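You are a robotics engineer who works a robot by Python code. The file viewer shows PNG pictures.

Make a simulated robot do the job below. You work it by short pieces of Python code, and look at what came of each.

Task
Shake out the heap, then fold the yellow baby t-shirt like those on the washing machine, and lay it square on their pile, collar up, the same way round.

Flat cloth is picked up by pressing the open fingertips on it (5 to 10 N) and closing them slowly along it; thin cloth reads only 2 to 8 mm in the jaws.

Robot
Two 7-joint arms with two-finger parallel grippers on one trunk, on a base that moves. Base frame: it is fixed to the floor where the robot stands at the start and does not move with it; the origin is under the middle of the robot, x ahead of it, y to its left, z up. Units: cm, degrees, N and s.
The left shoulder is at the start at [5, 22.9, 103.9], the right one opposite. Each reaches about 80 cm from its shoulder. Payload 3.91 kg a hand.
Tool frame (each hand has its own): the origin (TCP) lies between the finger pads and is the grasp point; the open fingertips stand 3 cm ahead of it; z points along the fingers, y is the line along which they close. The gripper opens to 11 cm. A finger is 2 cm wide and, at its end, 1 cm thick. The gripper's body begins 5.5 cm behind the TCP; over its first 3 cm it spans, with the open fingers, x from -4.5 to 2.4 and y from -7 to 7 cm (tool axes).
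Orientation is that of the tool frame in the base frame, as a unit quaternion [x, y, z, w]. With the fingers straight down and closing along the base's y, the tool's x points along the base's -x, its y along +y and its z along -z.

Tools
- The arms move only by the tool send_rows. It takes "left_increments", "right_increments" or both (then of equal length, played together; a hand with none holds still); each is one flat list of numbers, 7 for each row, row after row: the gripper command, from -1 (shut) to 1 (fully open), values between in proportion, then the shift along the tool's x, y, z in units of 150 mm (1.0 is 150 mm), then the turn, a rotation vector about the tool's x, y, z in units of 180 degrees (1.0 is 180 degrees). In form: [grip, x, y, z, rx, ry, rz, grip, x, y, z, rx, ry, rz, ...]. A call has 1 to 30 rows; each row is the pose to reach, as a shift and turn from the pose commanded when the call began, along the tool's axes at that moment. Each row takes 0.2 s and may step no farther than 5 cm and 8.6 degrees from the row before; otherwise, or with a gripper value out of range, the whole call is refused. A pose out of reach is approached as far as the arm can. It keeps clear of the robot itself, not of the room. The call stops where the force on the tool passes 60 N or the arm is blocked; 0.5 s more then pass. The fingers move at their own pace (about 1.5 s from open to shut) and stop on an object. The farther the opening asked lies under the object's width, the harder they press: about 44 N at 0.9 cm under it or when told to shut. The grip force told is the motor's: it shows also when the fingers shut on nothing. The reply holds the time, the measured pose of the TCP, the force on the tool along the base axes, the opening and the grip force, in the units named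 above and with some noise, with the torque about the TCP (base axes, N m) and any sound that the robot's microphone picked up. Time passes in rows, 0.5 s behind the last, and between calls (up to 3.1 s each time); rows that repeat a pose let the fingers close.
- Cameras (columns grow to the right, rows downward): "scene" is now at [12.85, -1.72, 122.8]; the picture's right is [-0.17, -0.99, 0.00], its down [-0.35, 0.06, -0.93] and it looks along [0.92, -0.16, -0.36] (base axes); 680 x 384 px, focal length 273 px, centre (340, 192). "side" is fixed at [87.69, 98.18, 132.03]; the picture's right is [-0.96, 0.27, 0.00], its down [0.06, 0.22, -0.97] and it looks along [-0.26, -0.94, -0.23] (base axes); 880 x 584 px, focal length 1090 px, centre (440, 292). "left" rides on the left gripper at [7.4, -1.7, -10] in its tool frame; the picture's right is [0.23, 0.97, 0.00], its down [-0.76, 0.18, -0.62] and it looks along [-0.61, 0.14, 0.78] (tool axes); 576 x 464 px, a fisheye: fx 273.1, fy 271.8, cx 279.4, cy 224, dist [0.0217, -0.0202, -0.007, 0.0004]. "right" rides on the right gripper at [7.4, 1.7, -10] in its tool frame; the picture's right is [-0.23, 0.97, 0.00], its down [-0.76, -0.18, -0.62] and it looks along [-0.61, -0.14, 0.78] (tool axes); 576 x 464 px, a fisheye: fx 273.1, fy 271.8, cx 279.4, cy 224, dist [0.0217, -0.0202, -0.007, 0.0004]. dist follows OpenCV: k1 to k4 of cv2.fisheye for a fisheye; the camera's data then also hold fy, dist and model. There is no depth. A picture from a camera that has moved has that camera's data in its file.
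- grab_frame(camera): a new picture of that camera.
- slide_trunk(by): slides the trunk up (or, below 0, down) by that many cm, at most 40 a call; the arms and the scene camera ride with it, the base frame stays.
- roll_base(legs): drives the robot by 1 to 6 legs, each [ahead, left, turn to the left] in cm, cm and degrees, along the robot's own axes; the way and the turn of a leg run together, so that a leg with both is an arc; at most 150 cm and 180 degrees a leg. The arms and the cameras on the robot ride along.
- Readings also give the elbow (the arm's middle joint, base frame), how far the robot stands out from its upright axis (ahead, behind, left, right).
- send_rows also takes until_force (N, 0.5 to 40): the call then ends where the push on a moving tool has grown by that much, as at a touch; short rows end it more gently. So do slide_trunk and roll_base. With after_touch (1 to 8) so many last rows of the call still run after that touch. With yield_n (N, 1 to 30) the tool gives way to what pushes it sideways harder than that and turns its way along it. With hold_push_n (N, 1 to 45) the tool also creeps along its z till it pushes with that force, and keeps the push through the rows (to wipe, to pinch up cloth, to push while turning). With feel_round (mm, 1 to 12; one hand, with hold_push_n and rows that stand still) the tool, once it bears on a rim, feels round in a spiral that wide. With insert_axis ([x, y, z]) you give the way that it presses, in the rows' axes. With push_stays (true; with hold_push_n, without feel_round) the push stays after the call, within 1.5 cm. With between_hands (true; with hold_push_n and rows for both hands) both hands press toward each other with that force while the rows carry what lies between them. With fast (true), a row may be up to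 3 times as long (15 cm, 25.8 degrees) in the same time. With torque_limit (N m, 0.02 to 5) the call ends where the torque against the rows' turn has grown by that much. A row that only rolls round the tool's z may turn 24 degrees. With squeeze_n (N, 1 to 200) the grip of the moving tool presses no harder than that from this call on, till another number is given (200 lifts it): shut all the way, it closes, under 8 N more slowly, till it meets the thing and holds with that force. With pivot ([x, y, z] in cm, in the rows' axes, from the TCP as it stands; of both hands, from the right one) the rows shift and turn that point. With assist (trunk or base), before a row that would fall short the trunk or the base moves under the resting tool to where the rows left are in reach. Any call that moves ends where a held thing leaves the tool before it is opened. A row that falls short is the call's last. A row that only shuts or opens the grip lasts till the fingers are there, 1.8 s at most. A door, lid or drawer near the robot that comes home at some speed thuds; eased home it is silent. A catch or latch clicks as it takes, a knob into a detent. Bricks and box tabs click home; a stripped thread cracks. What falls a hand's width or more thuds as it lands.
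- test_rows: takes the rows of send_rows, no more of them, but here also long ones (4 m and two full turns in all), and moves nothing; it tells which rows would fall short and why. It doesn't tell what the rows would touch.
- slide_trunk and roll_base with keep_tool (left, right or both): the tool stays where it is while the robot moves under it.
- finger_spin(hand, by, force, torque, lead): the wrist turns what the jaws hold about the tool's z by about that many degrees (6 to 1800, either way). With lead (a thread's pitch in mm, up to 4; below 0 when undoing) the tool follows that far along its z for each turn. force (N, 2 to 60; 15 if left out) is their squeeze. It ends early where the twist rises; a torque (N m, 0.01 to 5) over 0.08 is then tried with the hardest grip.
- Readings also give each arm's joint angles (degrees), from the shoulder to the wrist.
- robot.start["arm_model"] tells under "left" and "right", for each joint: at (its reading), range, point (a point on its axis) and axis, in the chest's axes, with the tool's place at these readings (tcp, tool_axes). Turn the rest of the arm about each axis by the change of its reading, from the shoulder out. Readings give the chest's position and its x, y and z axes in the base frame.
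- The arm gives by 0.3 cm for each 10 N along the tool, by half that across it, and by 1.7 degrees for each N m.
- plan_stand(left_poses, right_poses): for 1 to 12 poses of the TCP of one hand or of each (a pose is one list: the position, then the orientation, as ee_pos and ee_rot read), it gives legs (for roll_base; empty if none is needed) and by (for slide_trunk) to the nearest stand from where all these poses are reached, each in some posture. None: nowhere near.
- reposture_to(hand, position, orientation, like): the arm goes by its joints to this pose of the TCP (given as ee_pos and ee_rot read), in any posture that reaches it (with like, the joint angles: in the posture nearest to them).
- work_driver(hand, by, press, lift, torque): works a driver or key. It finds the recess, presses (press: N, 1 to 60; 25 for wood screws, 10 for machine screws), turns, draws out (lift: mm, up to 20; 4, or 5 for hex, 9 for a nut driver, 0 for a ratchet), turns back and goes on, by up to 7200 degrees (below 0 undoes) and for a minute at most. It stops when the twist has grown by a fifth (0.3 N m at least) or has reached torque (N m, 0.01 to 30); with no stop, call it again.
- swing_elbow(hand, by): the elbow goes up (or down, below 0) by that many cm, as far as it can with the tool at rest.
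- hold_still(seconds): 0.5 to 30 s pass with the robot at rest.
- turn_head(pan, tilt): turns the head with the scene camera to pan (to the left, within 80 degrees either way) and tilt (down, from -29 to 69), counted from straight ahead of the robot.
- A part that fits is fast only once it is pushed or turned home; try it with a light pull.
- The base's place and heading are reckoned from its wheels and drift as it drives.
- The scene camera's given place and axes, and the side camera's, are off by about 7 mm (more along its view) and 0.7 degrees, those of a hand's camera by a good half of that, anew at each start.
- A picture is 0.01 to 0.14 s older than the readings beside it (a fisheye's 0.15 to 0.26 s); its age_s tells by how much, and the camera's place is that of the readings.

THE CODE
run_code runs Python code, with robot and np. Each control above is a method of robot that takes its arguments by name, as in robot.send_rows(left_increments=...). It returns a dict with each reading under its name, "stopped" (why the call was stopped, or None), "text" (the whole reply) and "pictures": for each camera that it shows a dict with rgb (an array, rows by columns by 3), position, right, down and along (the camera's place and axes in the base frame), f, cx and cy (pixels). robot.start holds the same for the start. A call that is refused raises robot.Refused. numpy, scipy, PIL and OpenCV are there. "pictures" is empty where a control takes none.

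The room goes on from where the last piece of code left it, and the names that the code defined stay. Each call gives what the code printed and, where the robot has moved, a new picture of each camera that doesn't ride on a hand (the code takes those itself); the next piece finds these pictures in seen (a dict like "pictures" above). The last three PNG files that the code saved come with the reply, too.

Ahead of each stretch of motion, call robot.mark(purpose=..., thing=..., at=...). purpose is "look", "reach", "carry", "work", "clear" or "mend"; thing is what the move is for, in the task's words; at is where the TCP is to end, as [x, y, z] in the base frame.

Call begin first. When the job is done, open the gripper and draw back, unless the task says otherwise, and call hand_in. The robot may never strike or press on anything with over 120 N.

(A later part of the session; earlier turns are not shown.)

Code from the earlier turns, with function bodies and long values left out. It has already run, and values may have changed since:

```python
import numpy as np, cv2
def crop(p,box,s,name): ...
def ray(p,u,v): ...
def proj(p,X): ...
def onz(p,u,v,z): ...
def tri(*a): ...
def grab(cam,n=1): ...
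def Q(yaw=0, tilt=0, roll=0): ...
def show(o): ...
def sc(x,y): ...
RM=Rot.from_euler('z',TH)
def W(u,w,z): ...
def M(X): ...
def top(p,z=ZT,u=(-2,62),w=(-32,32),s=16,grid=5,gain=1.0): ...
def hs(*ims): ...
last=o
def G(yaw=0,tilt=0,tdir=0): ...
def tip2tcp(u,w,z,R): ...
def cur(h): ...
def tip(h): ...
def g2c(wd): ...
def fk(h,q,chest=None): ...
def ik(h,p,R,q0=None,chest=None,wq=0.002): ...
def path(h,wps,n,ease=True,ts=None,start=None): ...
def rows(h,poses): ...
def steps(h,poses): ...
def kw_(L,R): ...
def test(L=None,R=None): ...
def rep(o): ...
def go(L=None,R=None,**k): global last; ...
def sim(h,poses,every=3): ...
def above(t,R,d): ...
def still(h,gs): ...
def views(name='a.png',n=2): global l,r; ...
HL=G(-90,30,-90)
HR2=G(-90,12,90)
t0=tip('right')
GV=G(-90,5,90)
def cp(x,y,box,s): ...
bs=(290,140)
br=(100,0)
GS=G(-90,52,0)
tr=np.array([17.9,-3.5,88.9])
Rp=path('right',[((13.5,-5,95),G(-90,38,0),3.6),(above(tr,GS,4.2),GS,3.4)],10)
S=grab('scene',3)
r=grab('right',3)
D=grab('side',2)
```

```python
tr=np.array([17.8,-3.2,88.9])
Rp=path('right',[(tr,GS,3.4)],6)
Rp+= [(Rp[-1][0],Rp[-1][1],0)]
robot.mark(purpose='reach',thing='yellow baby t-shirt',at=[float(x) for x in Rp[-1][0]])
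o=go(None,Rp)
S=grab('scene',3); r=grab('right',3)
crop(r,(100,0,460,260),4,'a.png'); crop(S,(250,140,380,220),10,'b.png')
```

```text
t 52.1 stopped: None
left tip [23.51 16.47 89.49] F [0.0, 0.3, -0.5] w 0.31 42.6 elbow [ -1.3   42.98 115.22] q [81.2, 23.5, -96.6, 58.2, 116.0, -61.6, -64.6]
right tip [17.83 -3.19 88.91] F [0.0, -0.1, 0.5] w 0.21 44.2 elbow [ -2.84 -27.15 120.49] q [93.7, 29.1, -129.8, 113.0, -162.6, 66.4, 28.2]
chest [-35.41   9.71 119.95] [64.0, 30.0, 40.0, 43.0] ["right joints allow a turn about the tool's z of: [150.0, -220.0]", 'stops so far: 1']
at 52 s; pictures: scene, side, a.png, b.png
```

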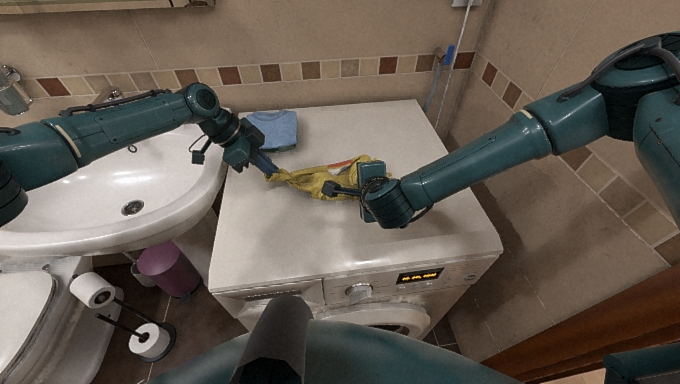

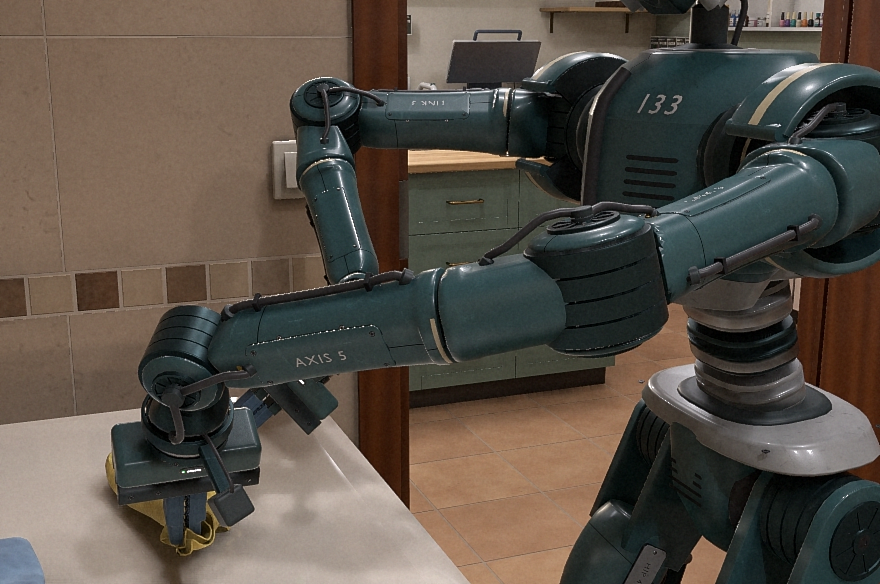

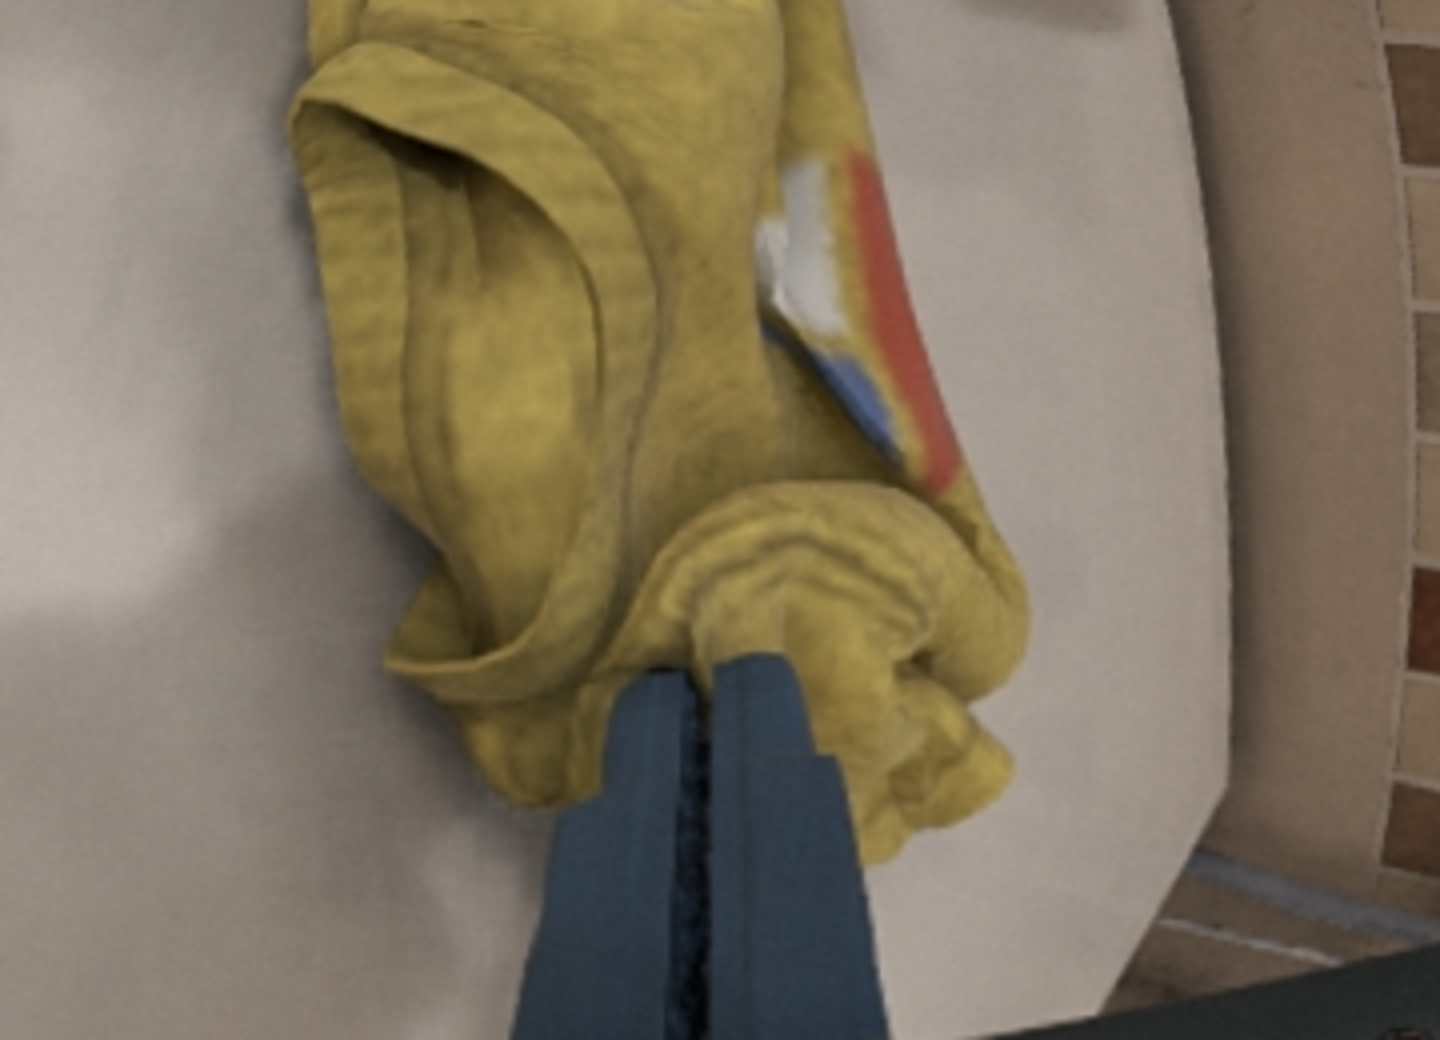

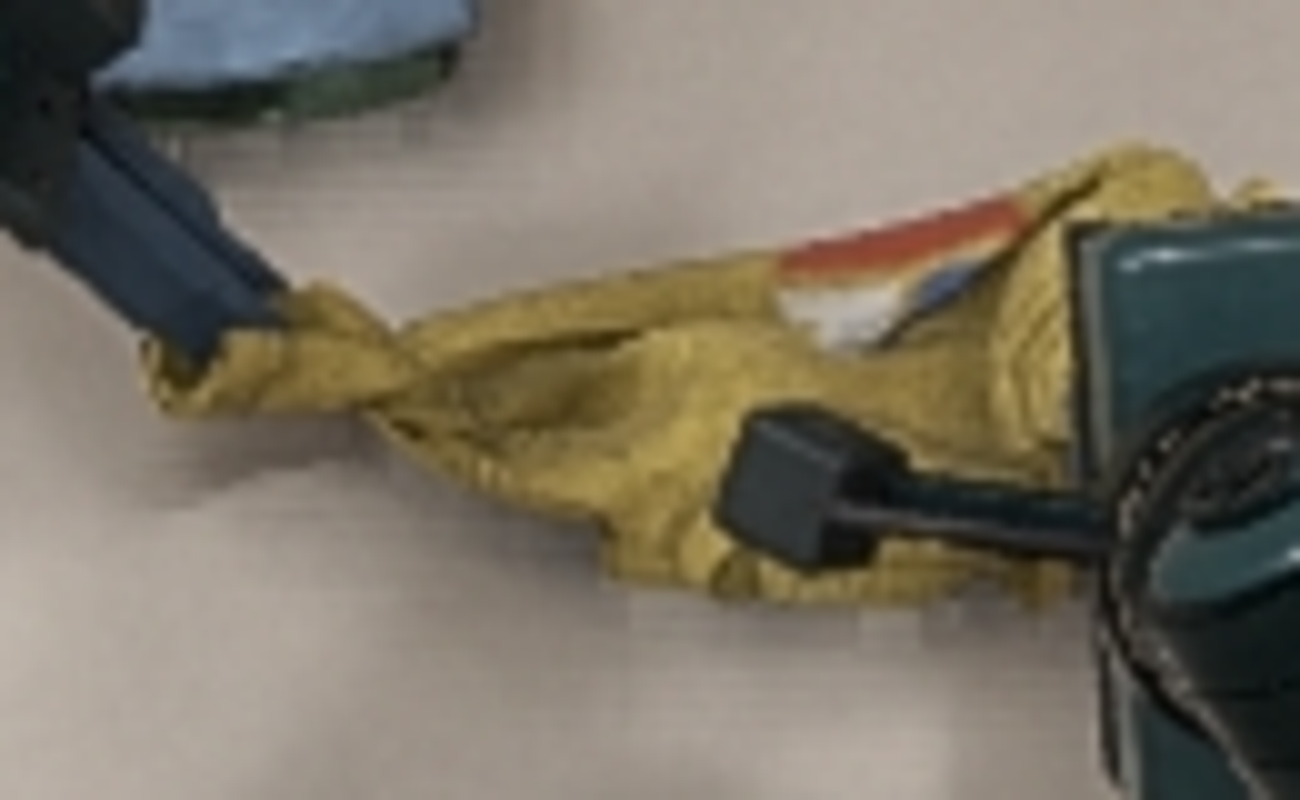

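```python
HR3=G(-90,10,0); HL3=G(-90,20,-90)
Lp=path('left',[((22,17.5,97),HL,0),((20,21,119),HL3,0)],16)
Rp=path('right',[((17.5,-4.5,97),G(-90,42,0),0),((20,-4.5,120),HR3,0)],16)
test(Lp,Rp)
robot.mark(purpose='work',thing='yellow baby t-shirt',at=[float(x) for x in Rp[-1][0]])
o=go(Lp,Rp)
S=grab('scene',3); D=grab('side',2)
crop(S,(170,0,450,190),5,'b.png'); crop(D,(40,90,340,520),2,'a.png')
```

```text
steps (np.float64(2.4), np.float64(1.1)) (np.float64(2.6), np.float64(3.4))
every row is in reach
t 55.9 stopped: None
left tip [ 20.04  20.9  119.02] F [0.1, 0.2, -0.4] w 0.31 42.8 elbow [ -3.86  44.56 131.11] q [113.2, 26.7, -93.5, 62.6, 121.3, -92.9, -49.4]
right tip [ 19.94  -4.51 120.03] F [-0.1, -0.3, 0.2] w 0.21 43.8 elbow [ -6.62 -23.65 136.71] q [126.1, 22.7, -109.5, 70.3, -64.8, 90.2, -46.5]
chest [-35.41   9.7  119.92] [61.0, 30.0, 41.0, 40.0] ["left joints allow a turn about the tool's z of: [120.0, -240.0]", "right joints allow a turn about the tool's z of: [230.0, -120.0]", 'stops so far: 1']
at 57 s; pictures: scene, side, b.png, a.png
```

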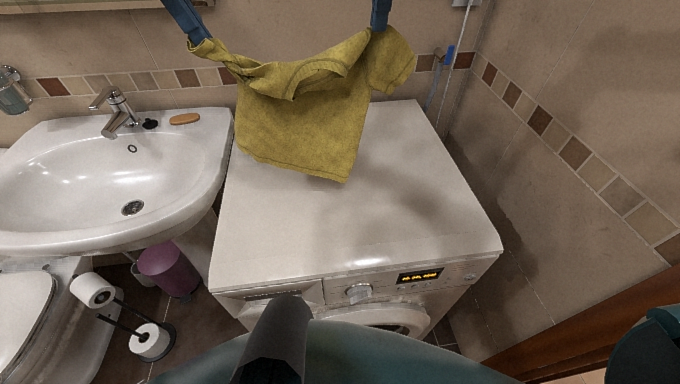

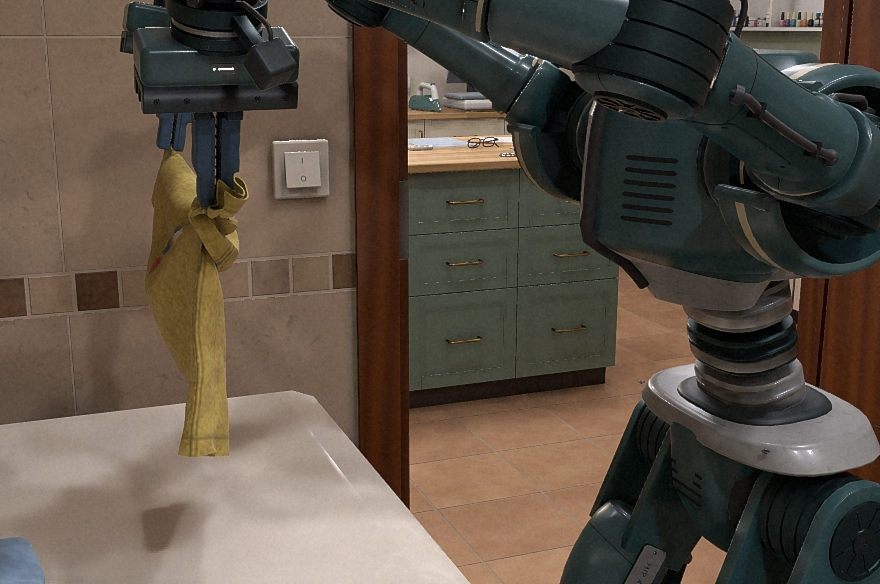

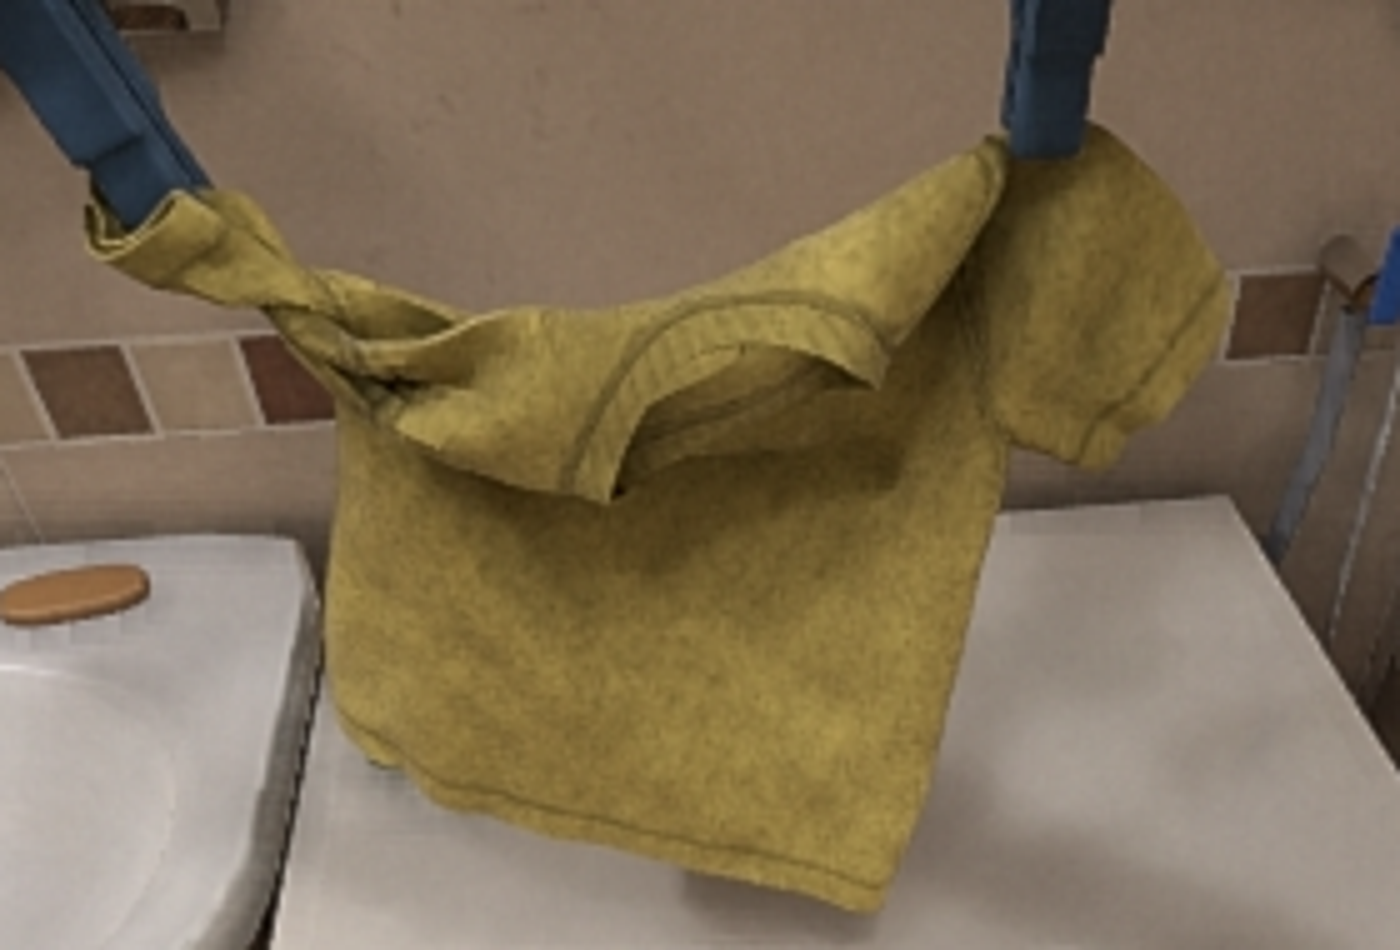

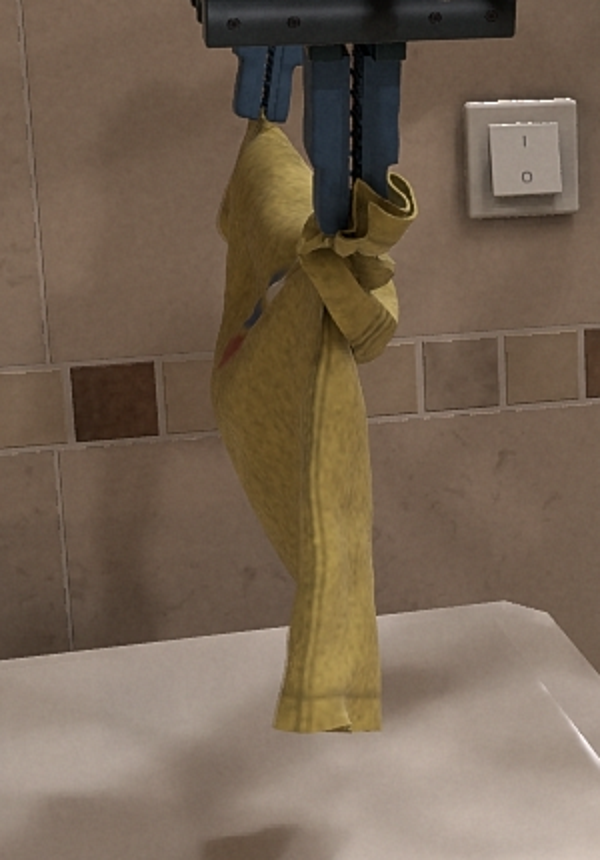

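```python
def onu(p,x,y,u):
    o_,d=ray(p,x,y); o_=M(o_); d=RM.inv().apply(d); return o_+d*(u-o_[0])/d[0]
for nm,q in [('hemR',(880,908)),('hemL',(345,735)),('hemL2',(385,768)),('armpitR',(1003,440)),('cuff low',(1105,468)),('cuff top',(1230,275)),('grip',(1045,150)),('neckL',(610,503)),('neckR',(880,385)),('shL',(400,425))]:
    print(nm,onu(S,*cp(*q,(170,0),5),20))
pl,Rl=cur('left'); pr,Rr=cur('right')
seq=[(0,4),(-2,10),(3,3),(-3,11),(3,3),(-3,11),(2,4),(0,5),(0,5)]
Lp=[(pl+RM.apply([a,0,b-min(2.0,0.5*(i+1))]),Rl,0) for i,(a,b) in enumerate(seq)]
Rp=[(pr+RM.apply([a,0,b]),Rr,0) for a,b in seq]
test(Lp,Rp)
robot.mark(purpose='work',thing='yellow baby t-shirt',at=[float(x) for x in Rp[-1][0]])
o=go(Lp,Rp,fast=True)
S=grab('scene',3); D=grab('side',2)
crop(S,(170,0,450,190),5,'b.png'); crop(D,(40,60,340,520),2,'a.png')
```

```text
hemR [20.    0.52 88.4 ]
hemL [ 20.    21.65 101.16]
hemL2 [20.   20.58 99.39]
armpitR [ 20.    -3.48 111.21]
cuff low [ 20.    -7.34 109.87]
cuff top [ 20.   -10.63 116.33]
grip [ 20.    -4.   120.31]
neckL [ 20.    10.33 109.97]
neckR [ 20.     0.91 113.47]
shL [ 20.    16.66 113.24]
steps (np.float64(10.0), 0) (np.float64(10.0), 0)
every row is in reach
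t 61.2 stopped: None
left tip [ 20.14  20.85 121.95] F [0.0, 0.1, -0.4] w 0.31 42.9 elbow [ -4.    43.27 132.7 ] q [116.3, 24.1, -94.4, 57.2, 123.5, -96.0, -50.9]
right tip [ 20.06  -4.53 124.98] F [0.0, 0.1, 0.1] w 0.21 43.6 elbow [ -6.92 -21.7  138.21] q [128.8, 19.1, -108.1, 61.1, -62.7, 96.4, -50.8]
chest [-35.45   9.7  119.9 ] [61.0, 30.0, 40.0, 38.0] ["left joints allow a turn about the tool's z of: [120.0, -240.0]", "right joints allow a turn about the tool's z of: [230.0, -120.0]", 'stops so far: 1']
at 62 s; pictures: scene, side, b.png, a.png
```

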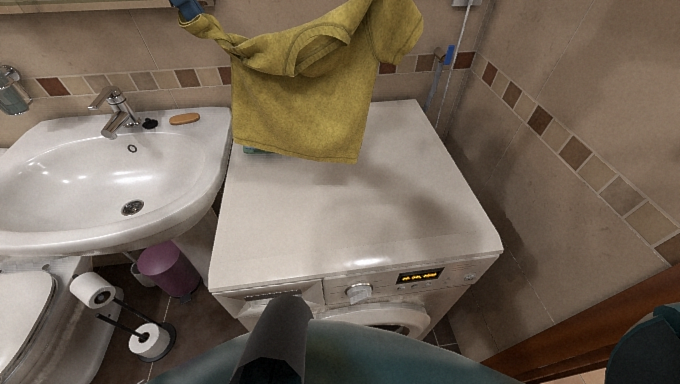

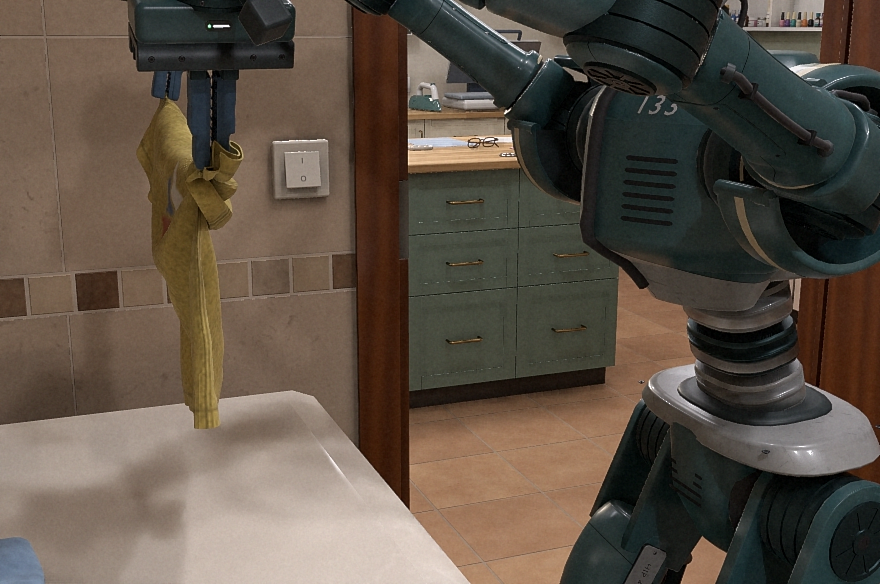

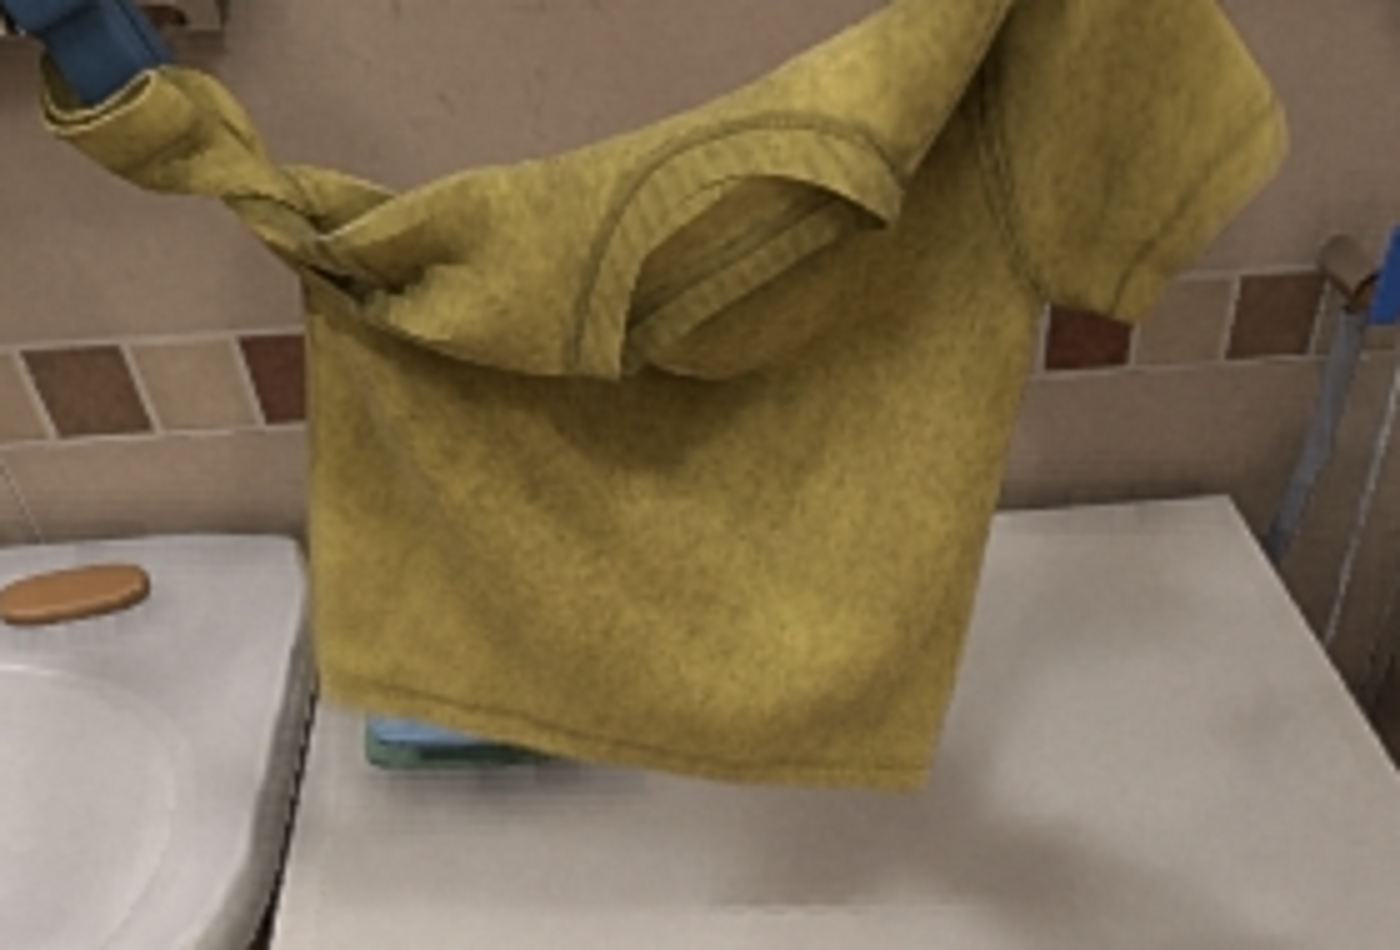

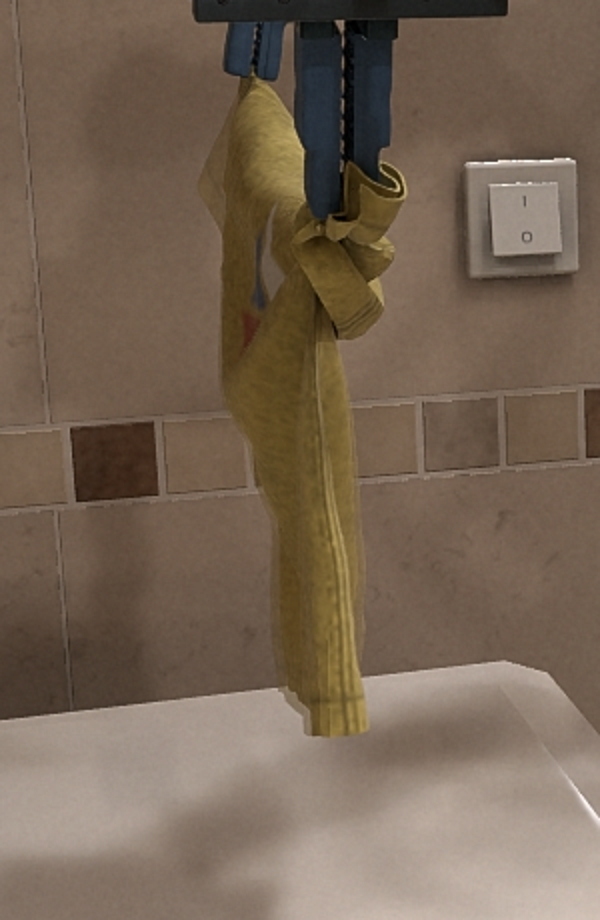

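```python
Rw=[((5,-5,118.5),HR3,0),((2.5,-5,114.5),HR3,0),((9,-5,110),HR3,0),((17,-5,102),HR3,0),((25,-5,93.5),HR3,0),((29.5,-5,88),G(-90,8,0),0)]
Lw=[((5,20.3,114),HL3,0),((2.5,20.3,109.8),HL3,0),((8.8,20.3,105.3),HL3,0),((16.3,20.3,97.5),HL3,0),((23,20.3,90),HL3,0),((25,20.3,88),HL3,0)]
ts=[0.27,0.36,0.5,0.68,0.86,1.0]
Lp=path('left',Lw,28,ts=ts); Rp=path('right',Rw,28,ts=ts)
test(Lp,Rp); sim('right',Rp,4); sim('left',Lp,7)
```

```text
steps (np.float64(2.9), np.float64(0.0)) (np.float64(3.0), np.float64(0.6))
every row is in reach
right 3 err 0.00 [ 132.   26. -108.   77.  -62.   94.  -43.] elbow [ -9.12 -25.33 138.78] wrist [ 11.59  -4.69 145.77]
right 7 err 0.00 [ 137.   37. -108.  105.  -61.   89.  -28.] elbow [-12.68 -30.7  138.29] wrist [  2.6   -4.99 141.39]
right 11 err 0.00 [ 134.   41. -111.  118.  -67.   81.  -20.] elbow [-12.4  -32.29 136.34] wrist [  0.09  -5.01 134.48]
right 15 err 0.00 [ 122.   34. -116.  102.  -75.   74.  -29.] elbow [ -7.6  -29.42 133.07] wrist [  9.17  -5.01 127.89]
right 19 err 0.00 [ 108.   26. -119.   82.  -79.   66.  -38.] elbow [ -3.16 -25.45 127.8 ] wrist [ 17.24  -5.01 119.45]
right 23 err 0.00 [  94.   15. -117.   55.  -76.   64.  -53.] elbow [ -0.29 -19.88 121.16] wrist [ 24.22  -5.01 112.12]
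right 27 err 0.00 [  89.   10. -116.   41.  -75.   65.  -60.] elbow [  0.2  -16.92 118.35] wrist [ 26.43  -5.01 109.79]
left 6 err 0.00 [118.  42. -94.  99. 123. -84. -31.] elbow [ -8.64  51.79 131.15] wrist [  8.43  27.9  137.65]
left 13 err 0.00 [ 108.   45. -101.  106.  113.  -71.  -32.] elbow [ -7.79  52.91 126.58] wrist [  8.8   27.83 125.97]
left 20 err 0.00 [  89.   28. -103.   68.  111.  -65.  -55.] elbow [ -1.93  45.2  118.81] wrist [ 21.68  27.83 112.11]
left 27 err 0.00 [  84.   21. -102.   52.  113.  -66.  -65.] elbow [ -0.75  41.43 116.19] wrist [ 24.99  27.83 108.67]
at 64 s; pictures: scene, side
```

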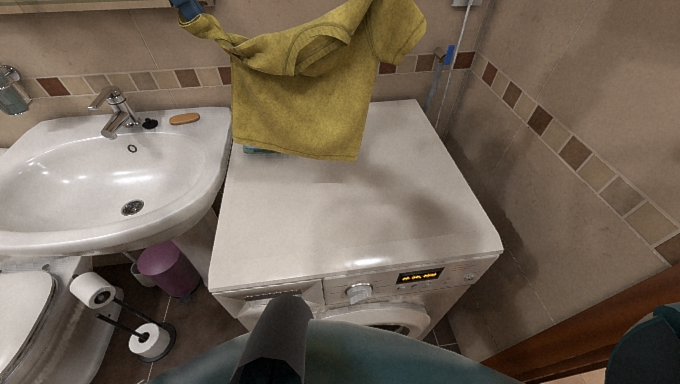

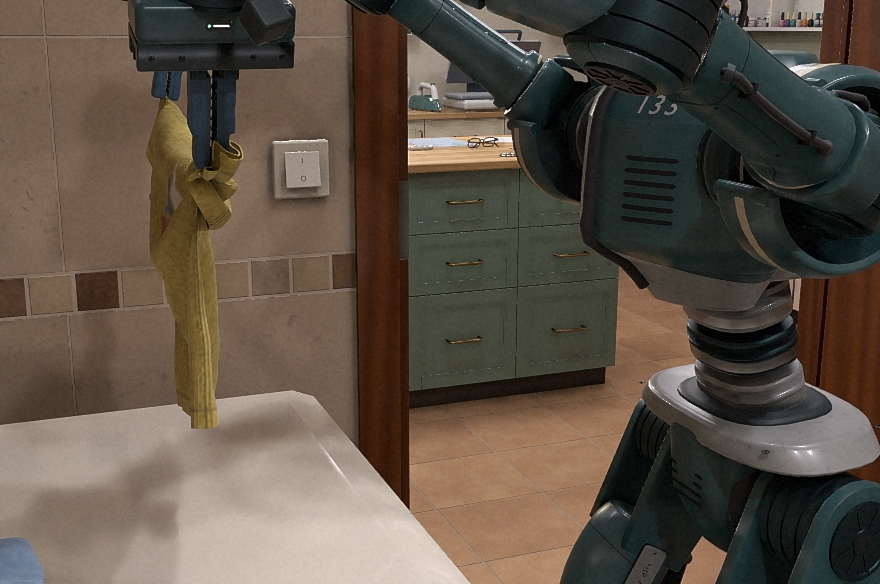

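```python
Lp=path('left',Lw,30,ts=ts); Rp=path('right',Rw,30,ts=ts)
robot.mark(purpose='work',thing='yellow baby t-shirt',at=[float(x) for x in Rp[-1][0]])
o=go(Lp,Rp)
S=grab('scene',4); D=grab('side',2)
top(S,86,(-6,42),(-20,32),22,gain=1.15).save('b.png'); crop(D,(0,330,480,584),3,'a.png')
```

```text
t 71.0 stopped: None
left tip [24.9  20.46 88.04] F [0.0, -0.3, 0.3] w 0.31 42.8 elbow [ -0.84  41.81 116.  ] q [83.3, 21.3, -100.7, 52.8, 111.4, -65.9, -64.0]
right tip [29.28 -4.99 88.  ] F [-0.1, 0.1, 0.3] w 0.21 44.8 elbow [  0.21 -17.11 118.29] q [88.6, 10.2, -115.1, 41.9, -75.5, 65.7, -60.0]
chest [-35.44   9.7  119.87] [69.0, 30.0, 39.0, 34.0] ["left joints allow a turn about the tool's z of: [110.0, -250.0]", "right joints allow a turn about the tool's z of: [240.0, -110.0]", 'stops so far: 1']
at 71 s; pictures: scene, side, b.png, a.png
```

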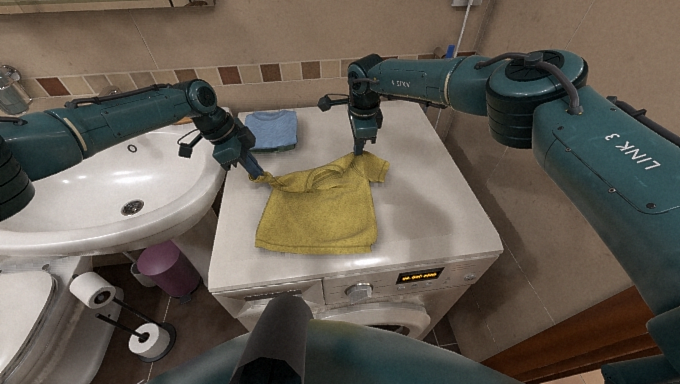

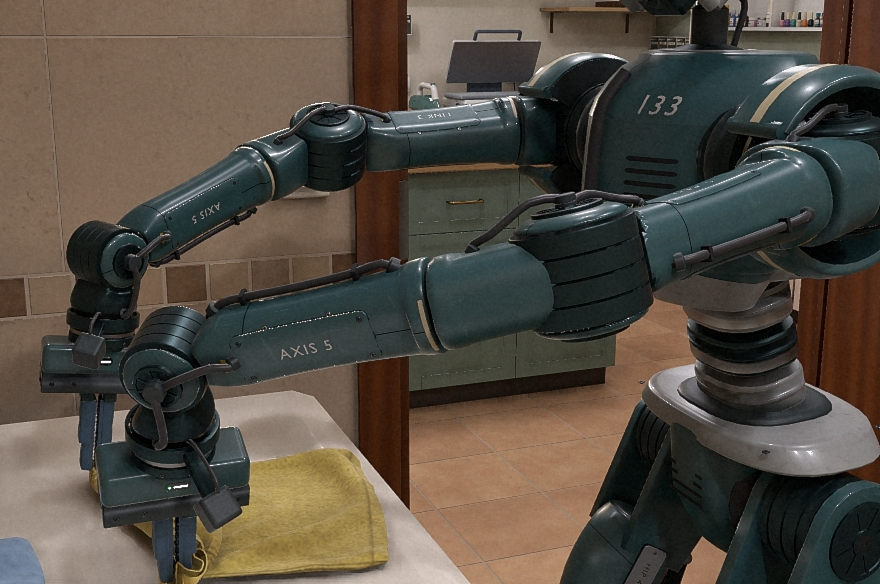

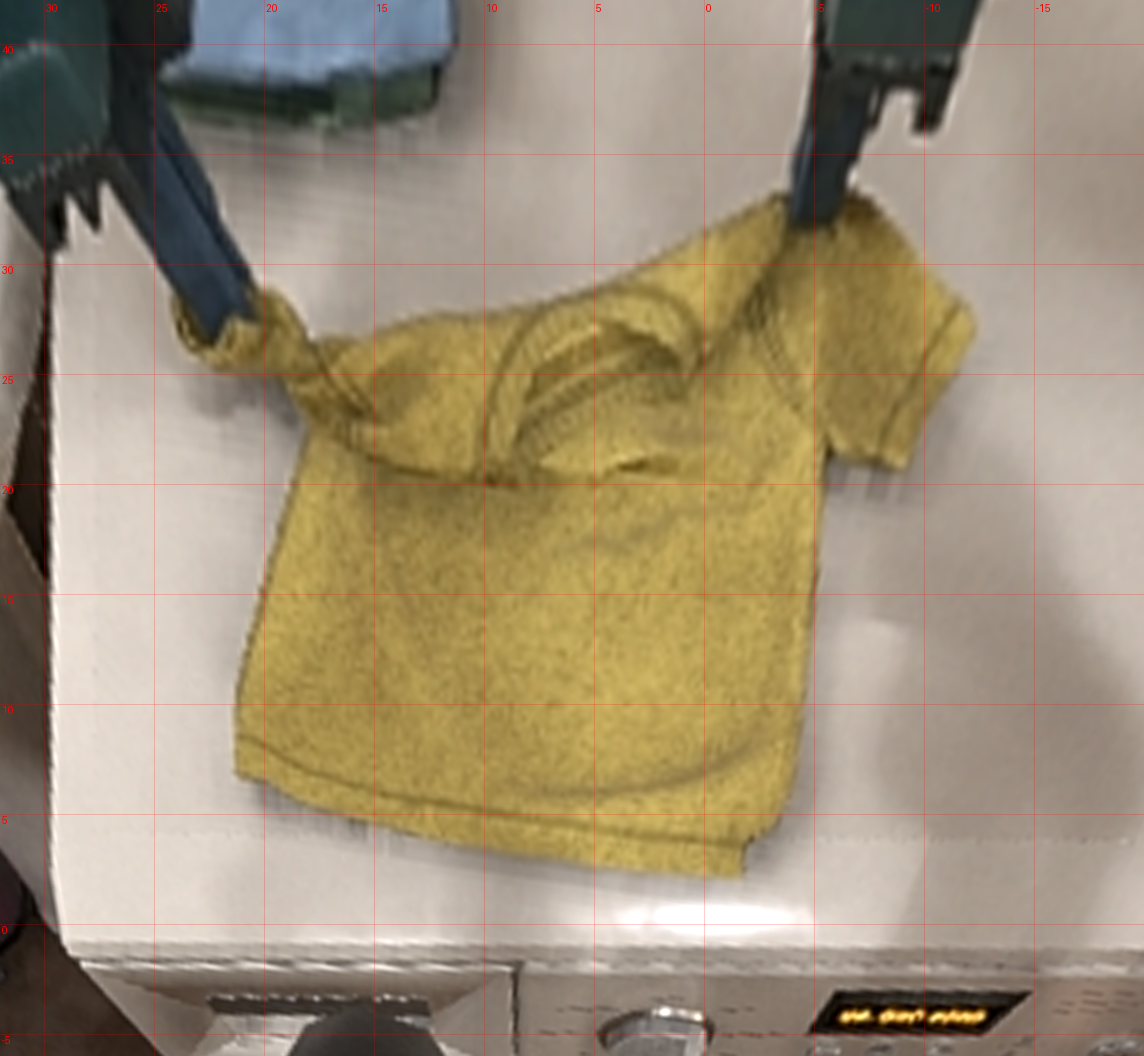

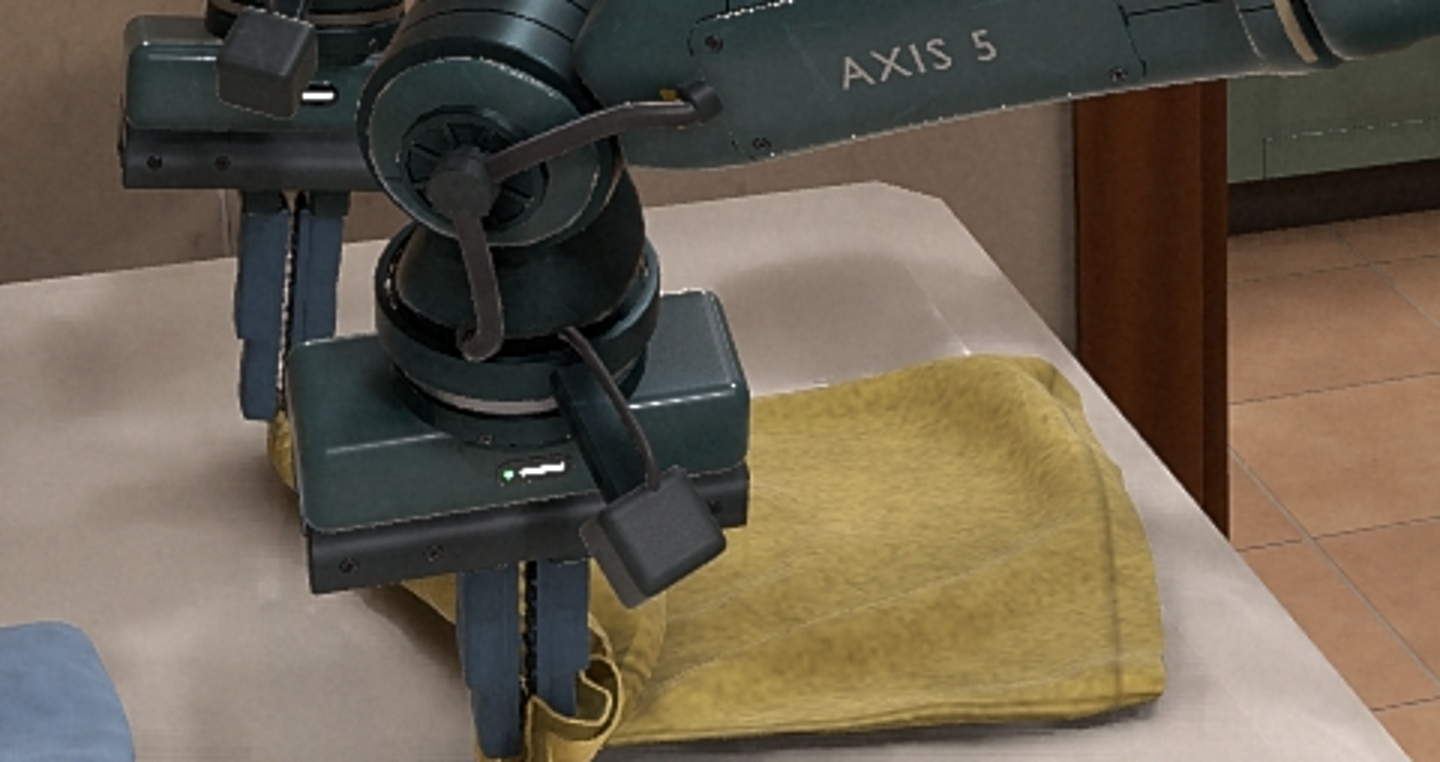

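```python
t0=tip('left')
Lp=still('left',[3.4])+path('left',[(t0+[0,2,5],HL3,3.4),((15,17,96),G(-90,35,0),3.4)],11,start=cur('left')+(3.4,))
test(Lp)
robot.mark(purpose='reach',thing='yellow baby t-shirt',at=[float(x) for x in Lp[-1][0]])
o=go(Lp)
S=grab('scene',4); l=grab('left',3); D=grab('side',2)
crop(S,(240,140,400,260),8,'b.png'); crop(l,(100,0,460,260),4,'a.png'); crop(D,(40,430,400,584),4,'c.png')
```

```text
steps (np.float64(2.8), np.float64(5.6)) None
every row is in reach
t 74.3 stopped: None
left tip [15.03 17.01 96.1 ] F [0.0, 0.1, -0.2] w 3.41 0.0 elbow [ -2.13  43.87 126.6 ] q [105.3, 25.0, -118.2, 113.9, 56.2, -66.9, 10.5]
right tip [29.29 -4.98 87.99] F [-0.1, 0.1, 0.2] w 0.21 43.9 elbow [  0.21 -17.11 118.29] q [88.6, 10.2, -115.1, 41.8, -75.5, 65.6, -60.0]
chest [-35.43   9.71 119.91] [69.0, 30.0, 41.0, 33.0] ["left joints allow a turn about the tool's z of: [200.0, -240.0]", 'stops so far: 1']
at 74 s; pictures: scene, side, b.png, a.png, c.png
```

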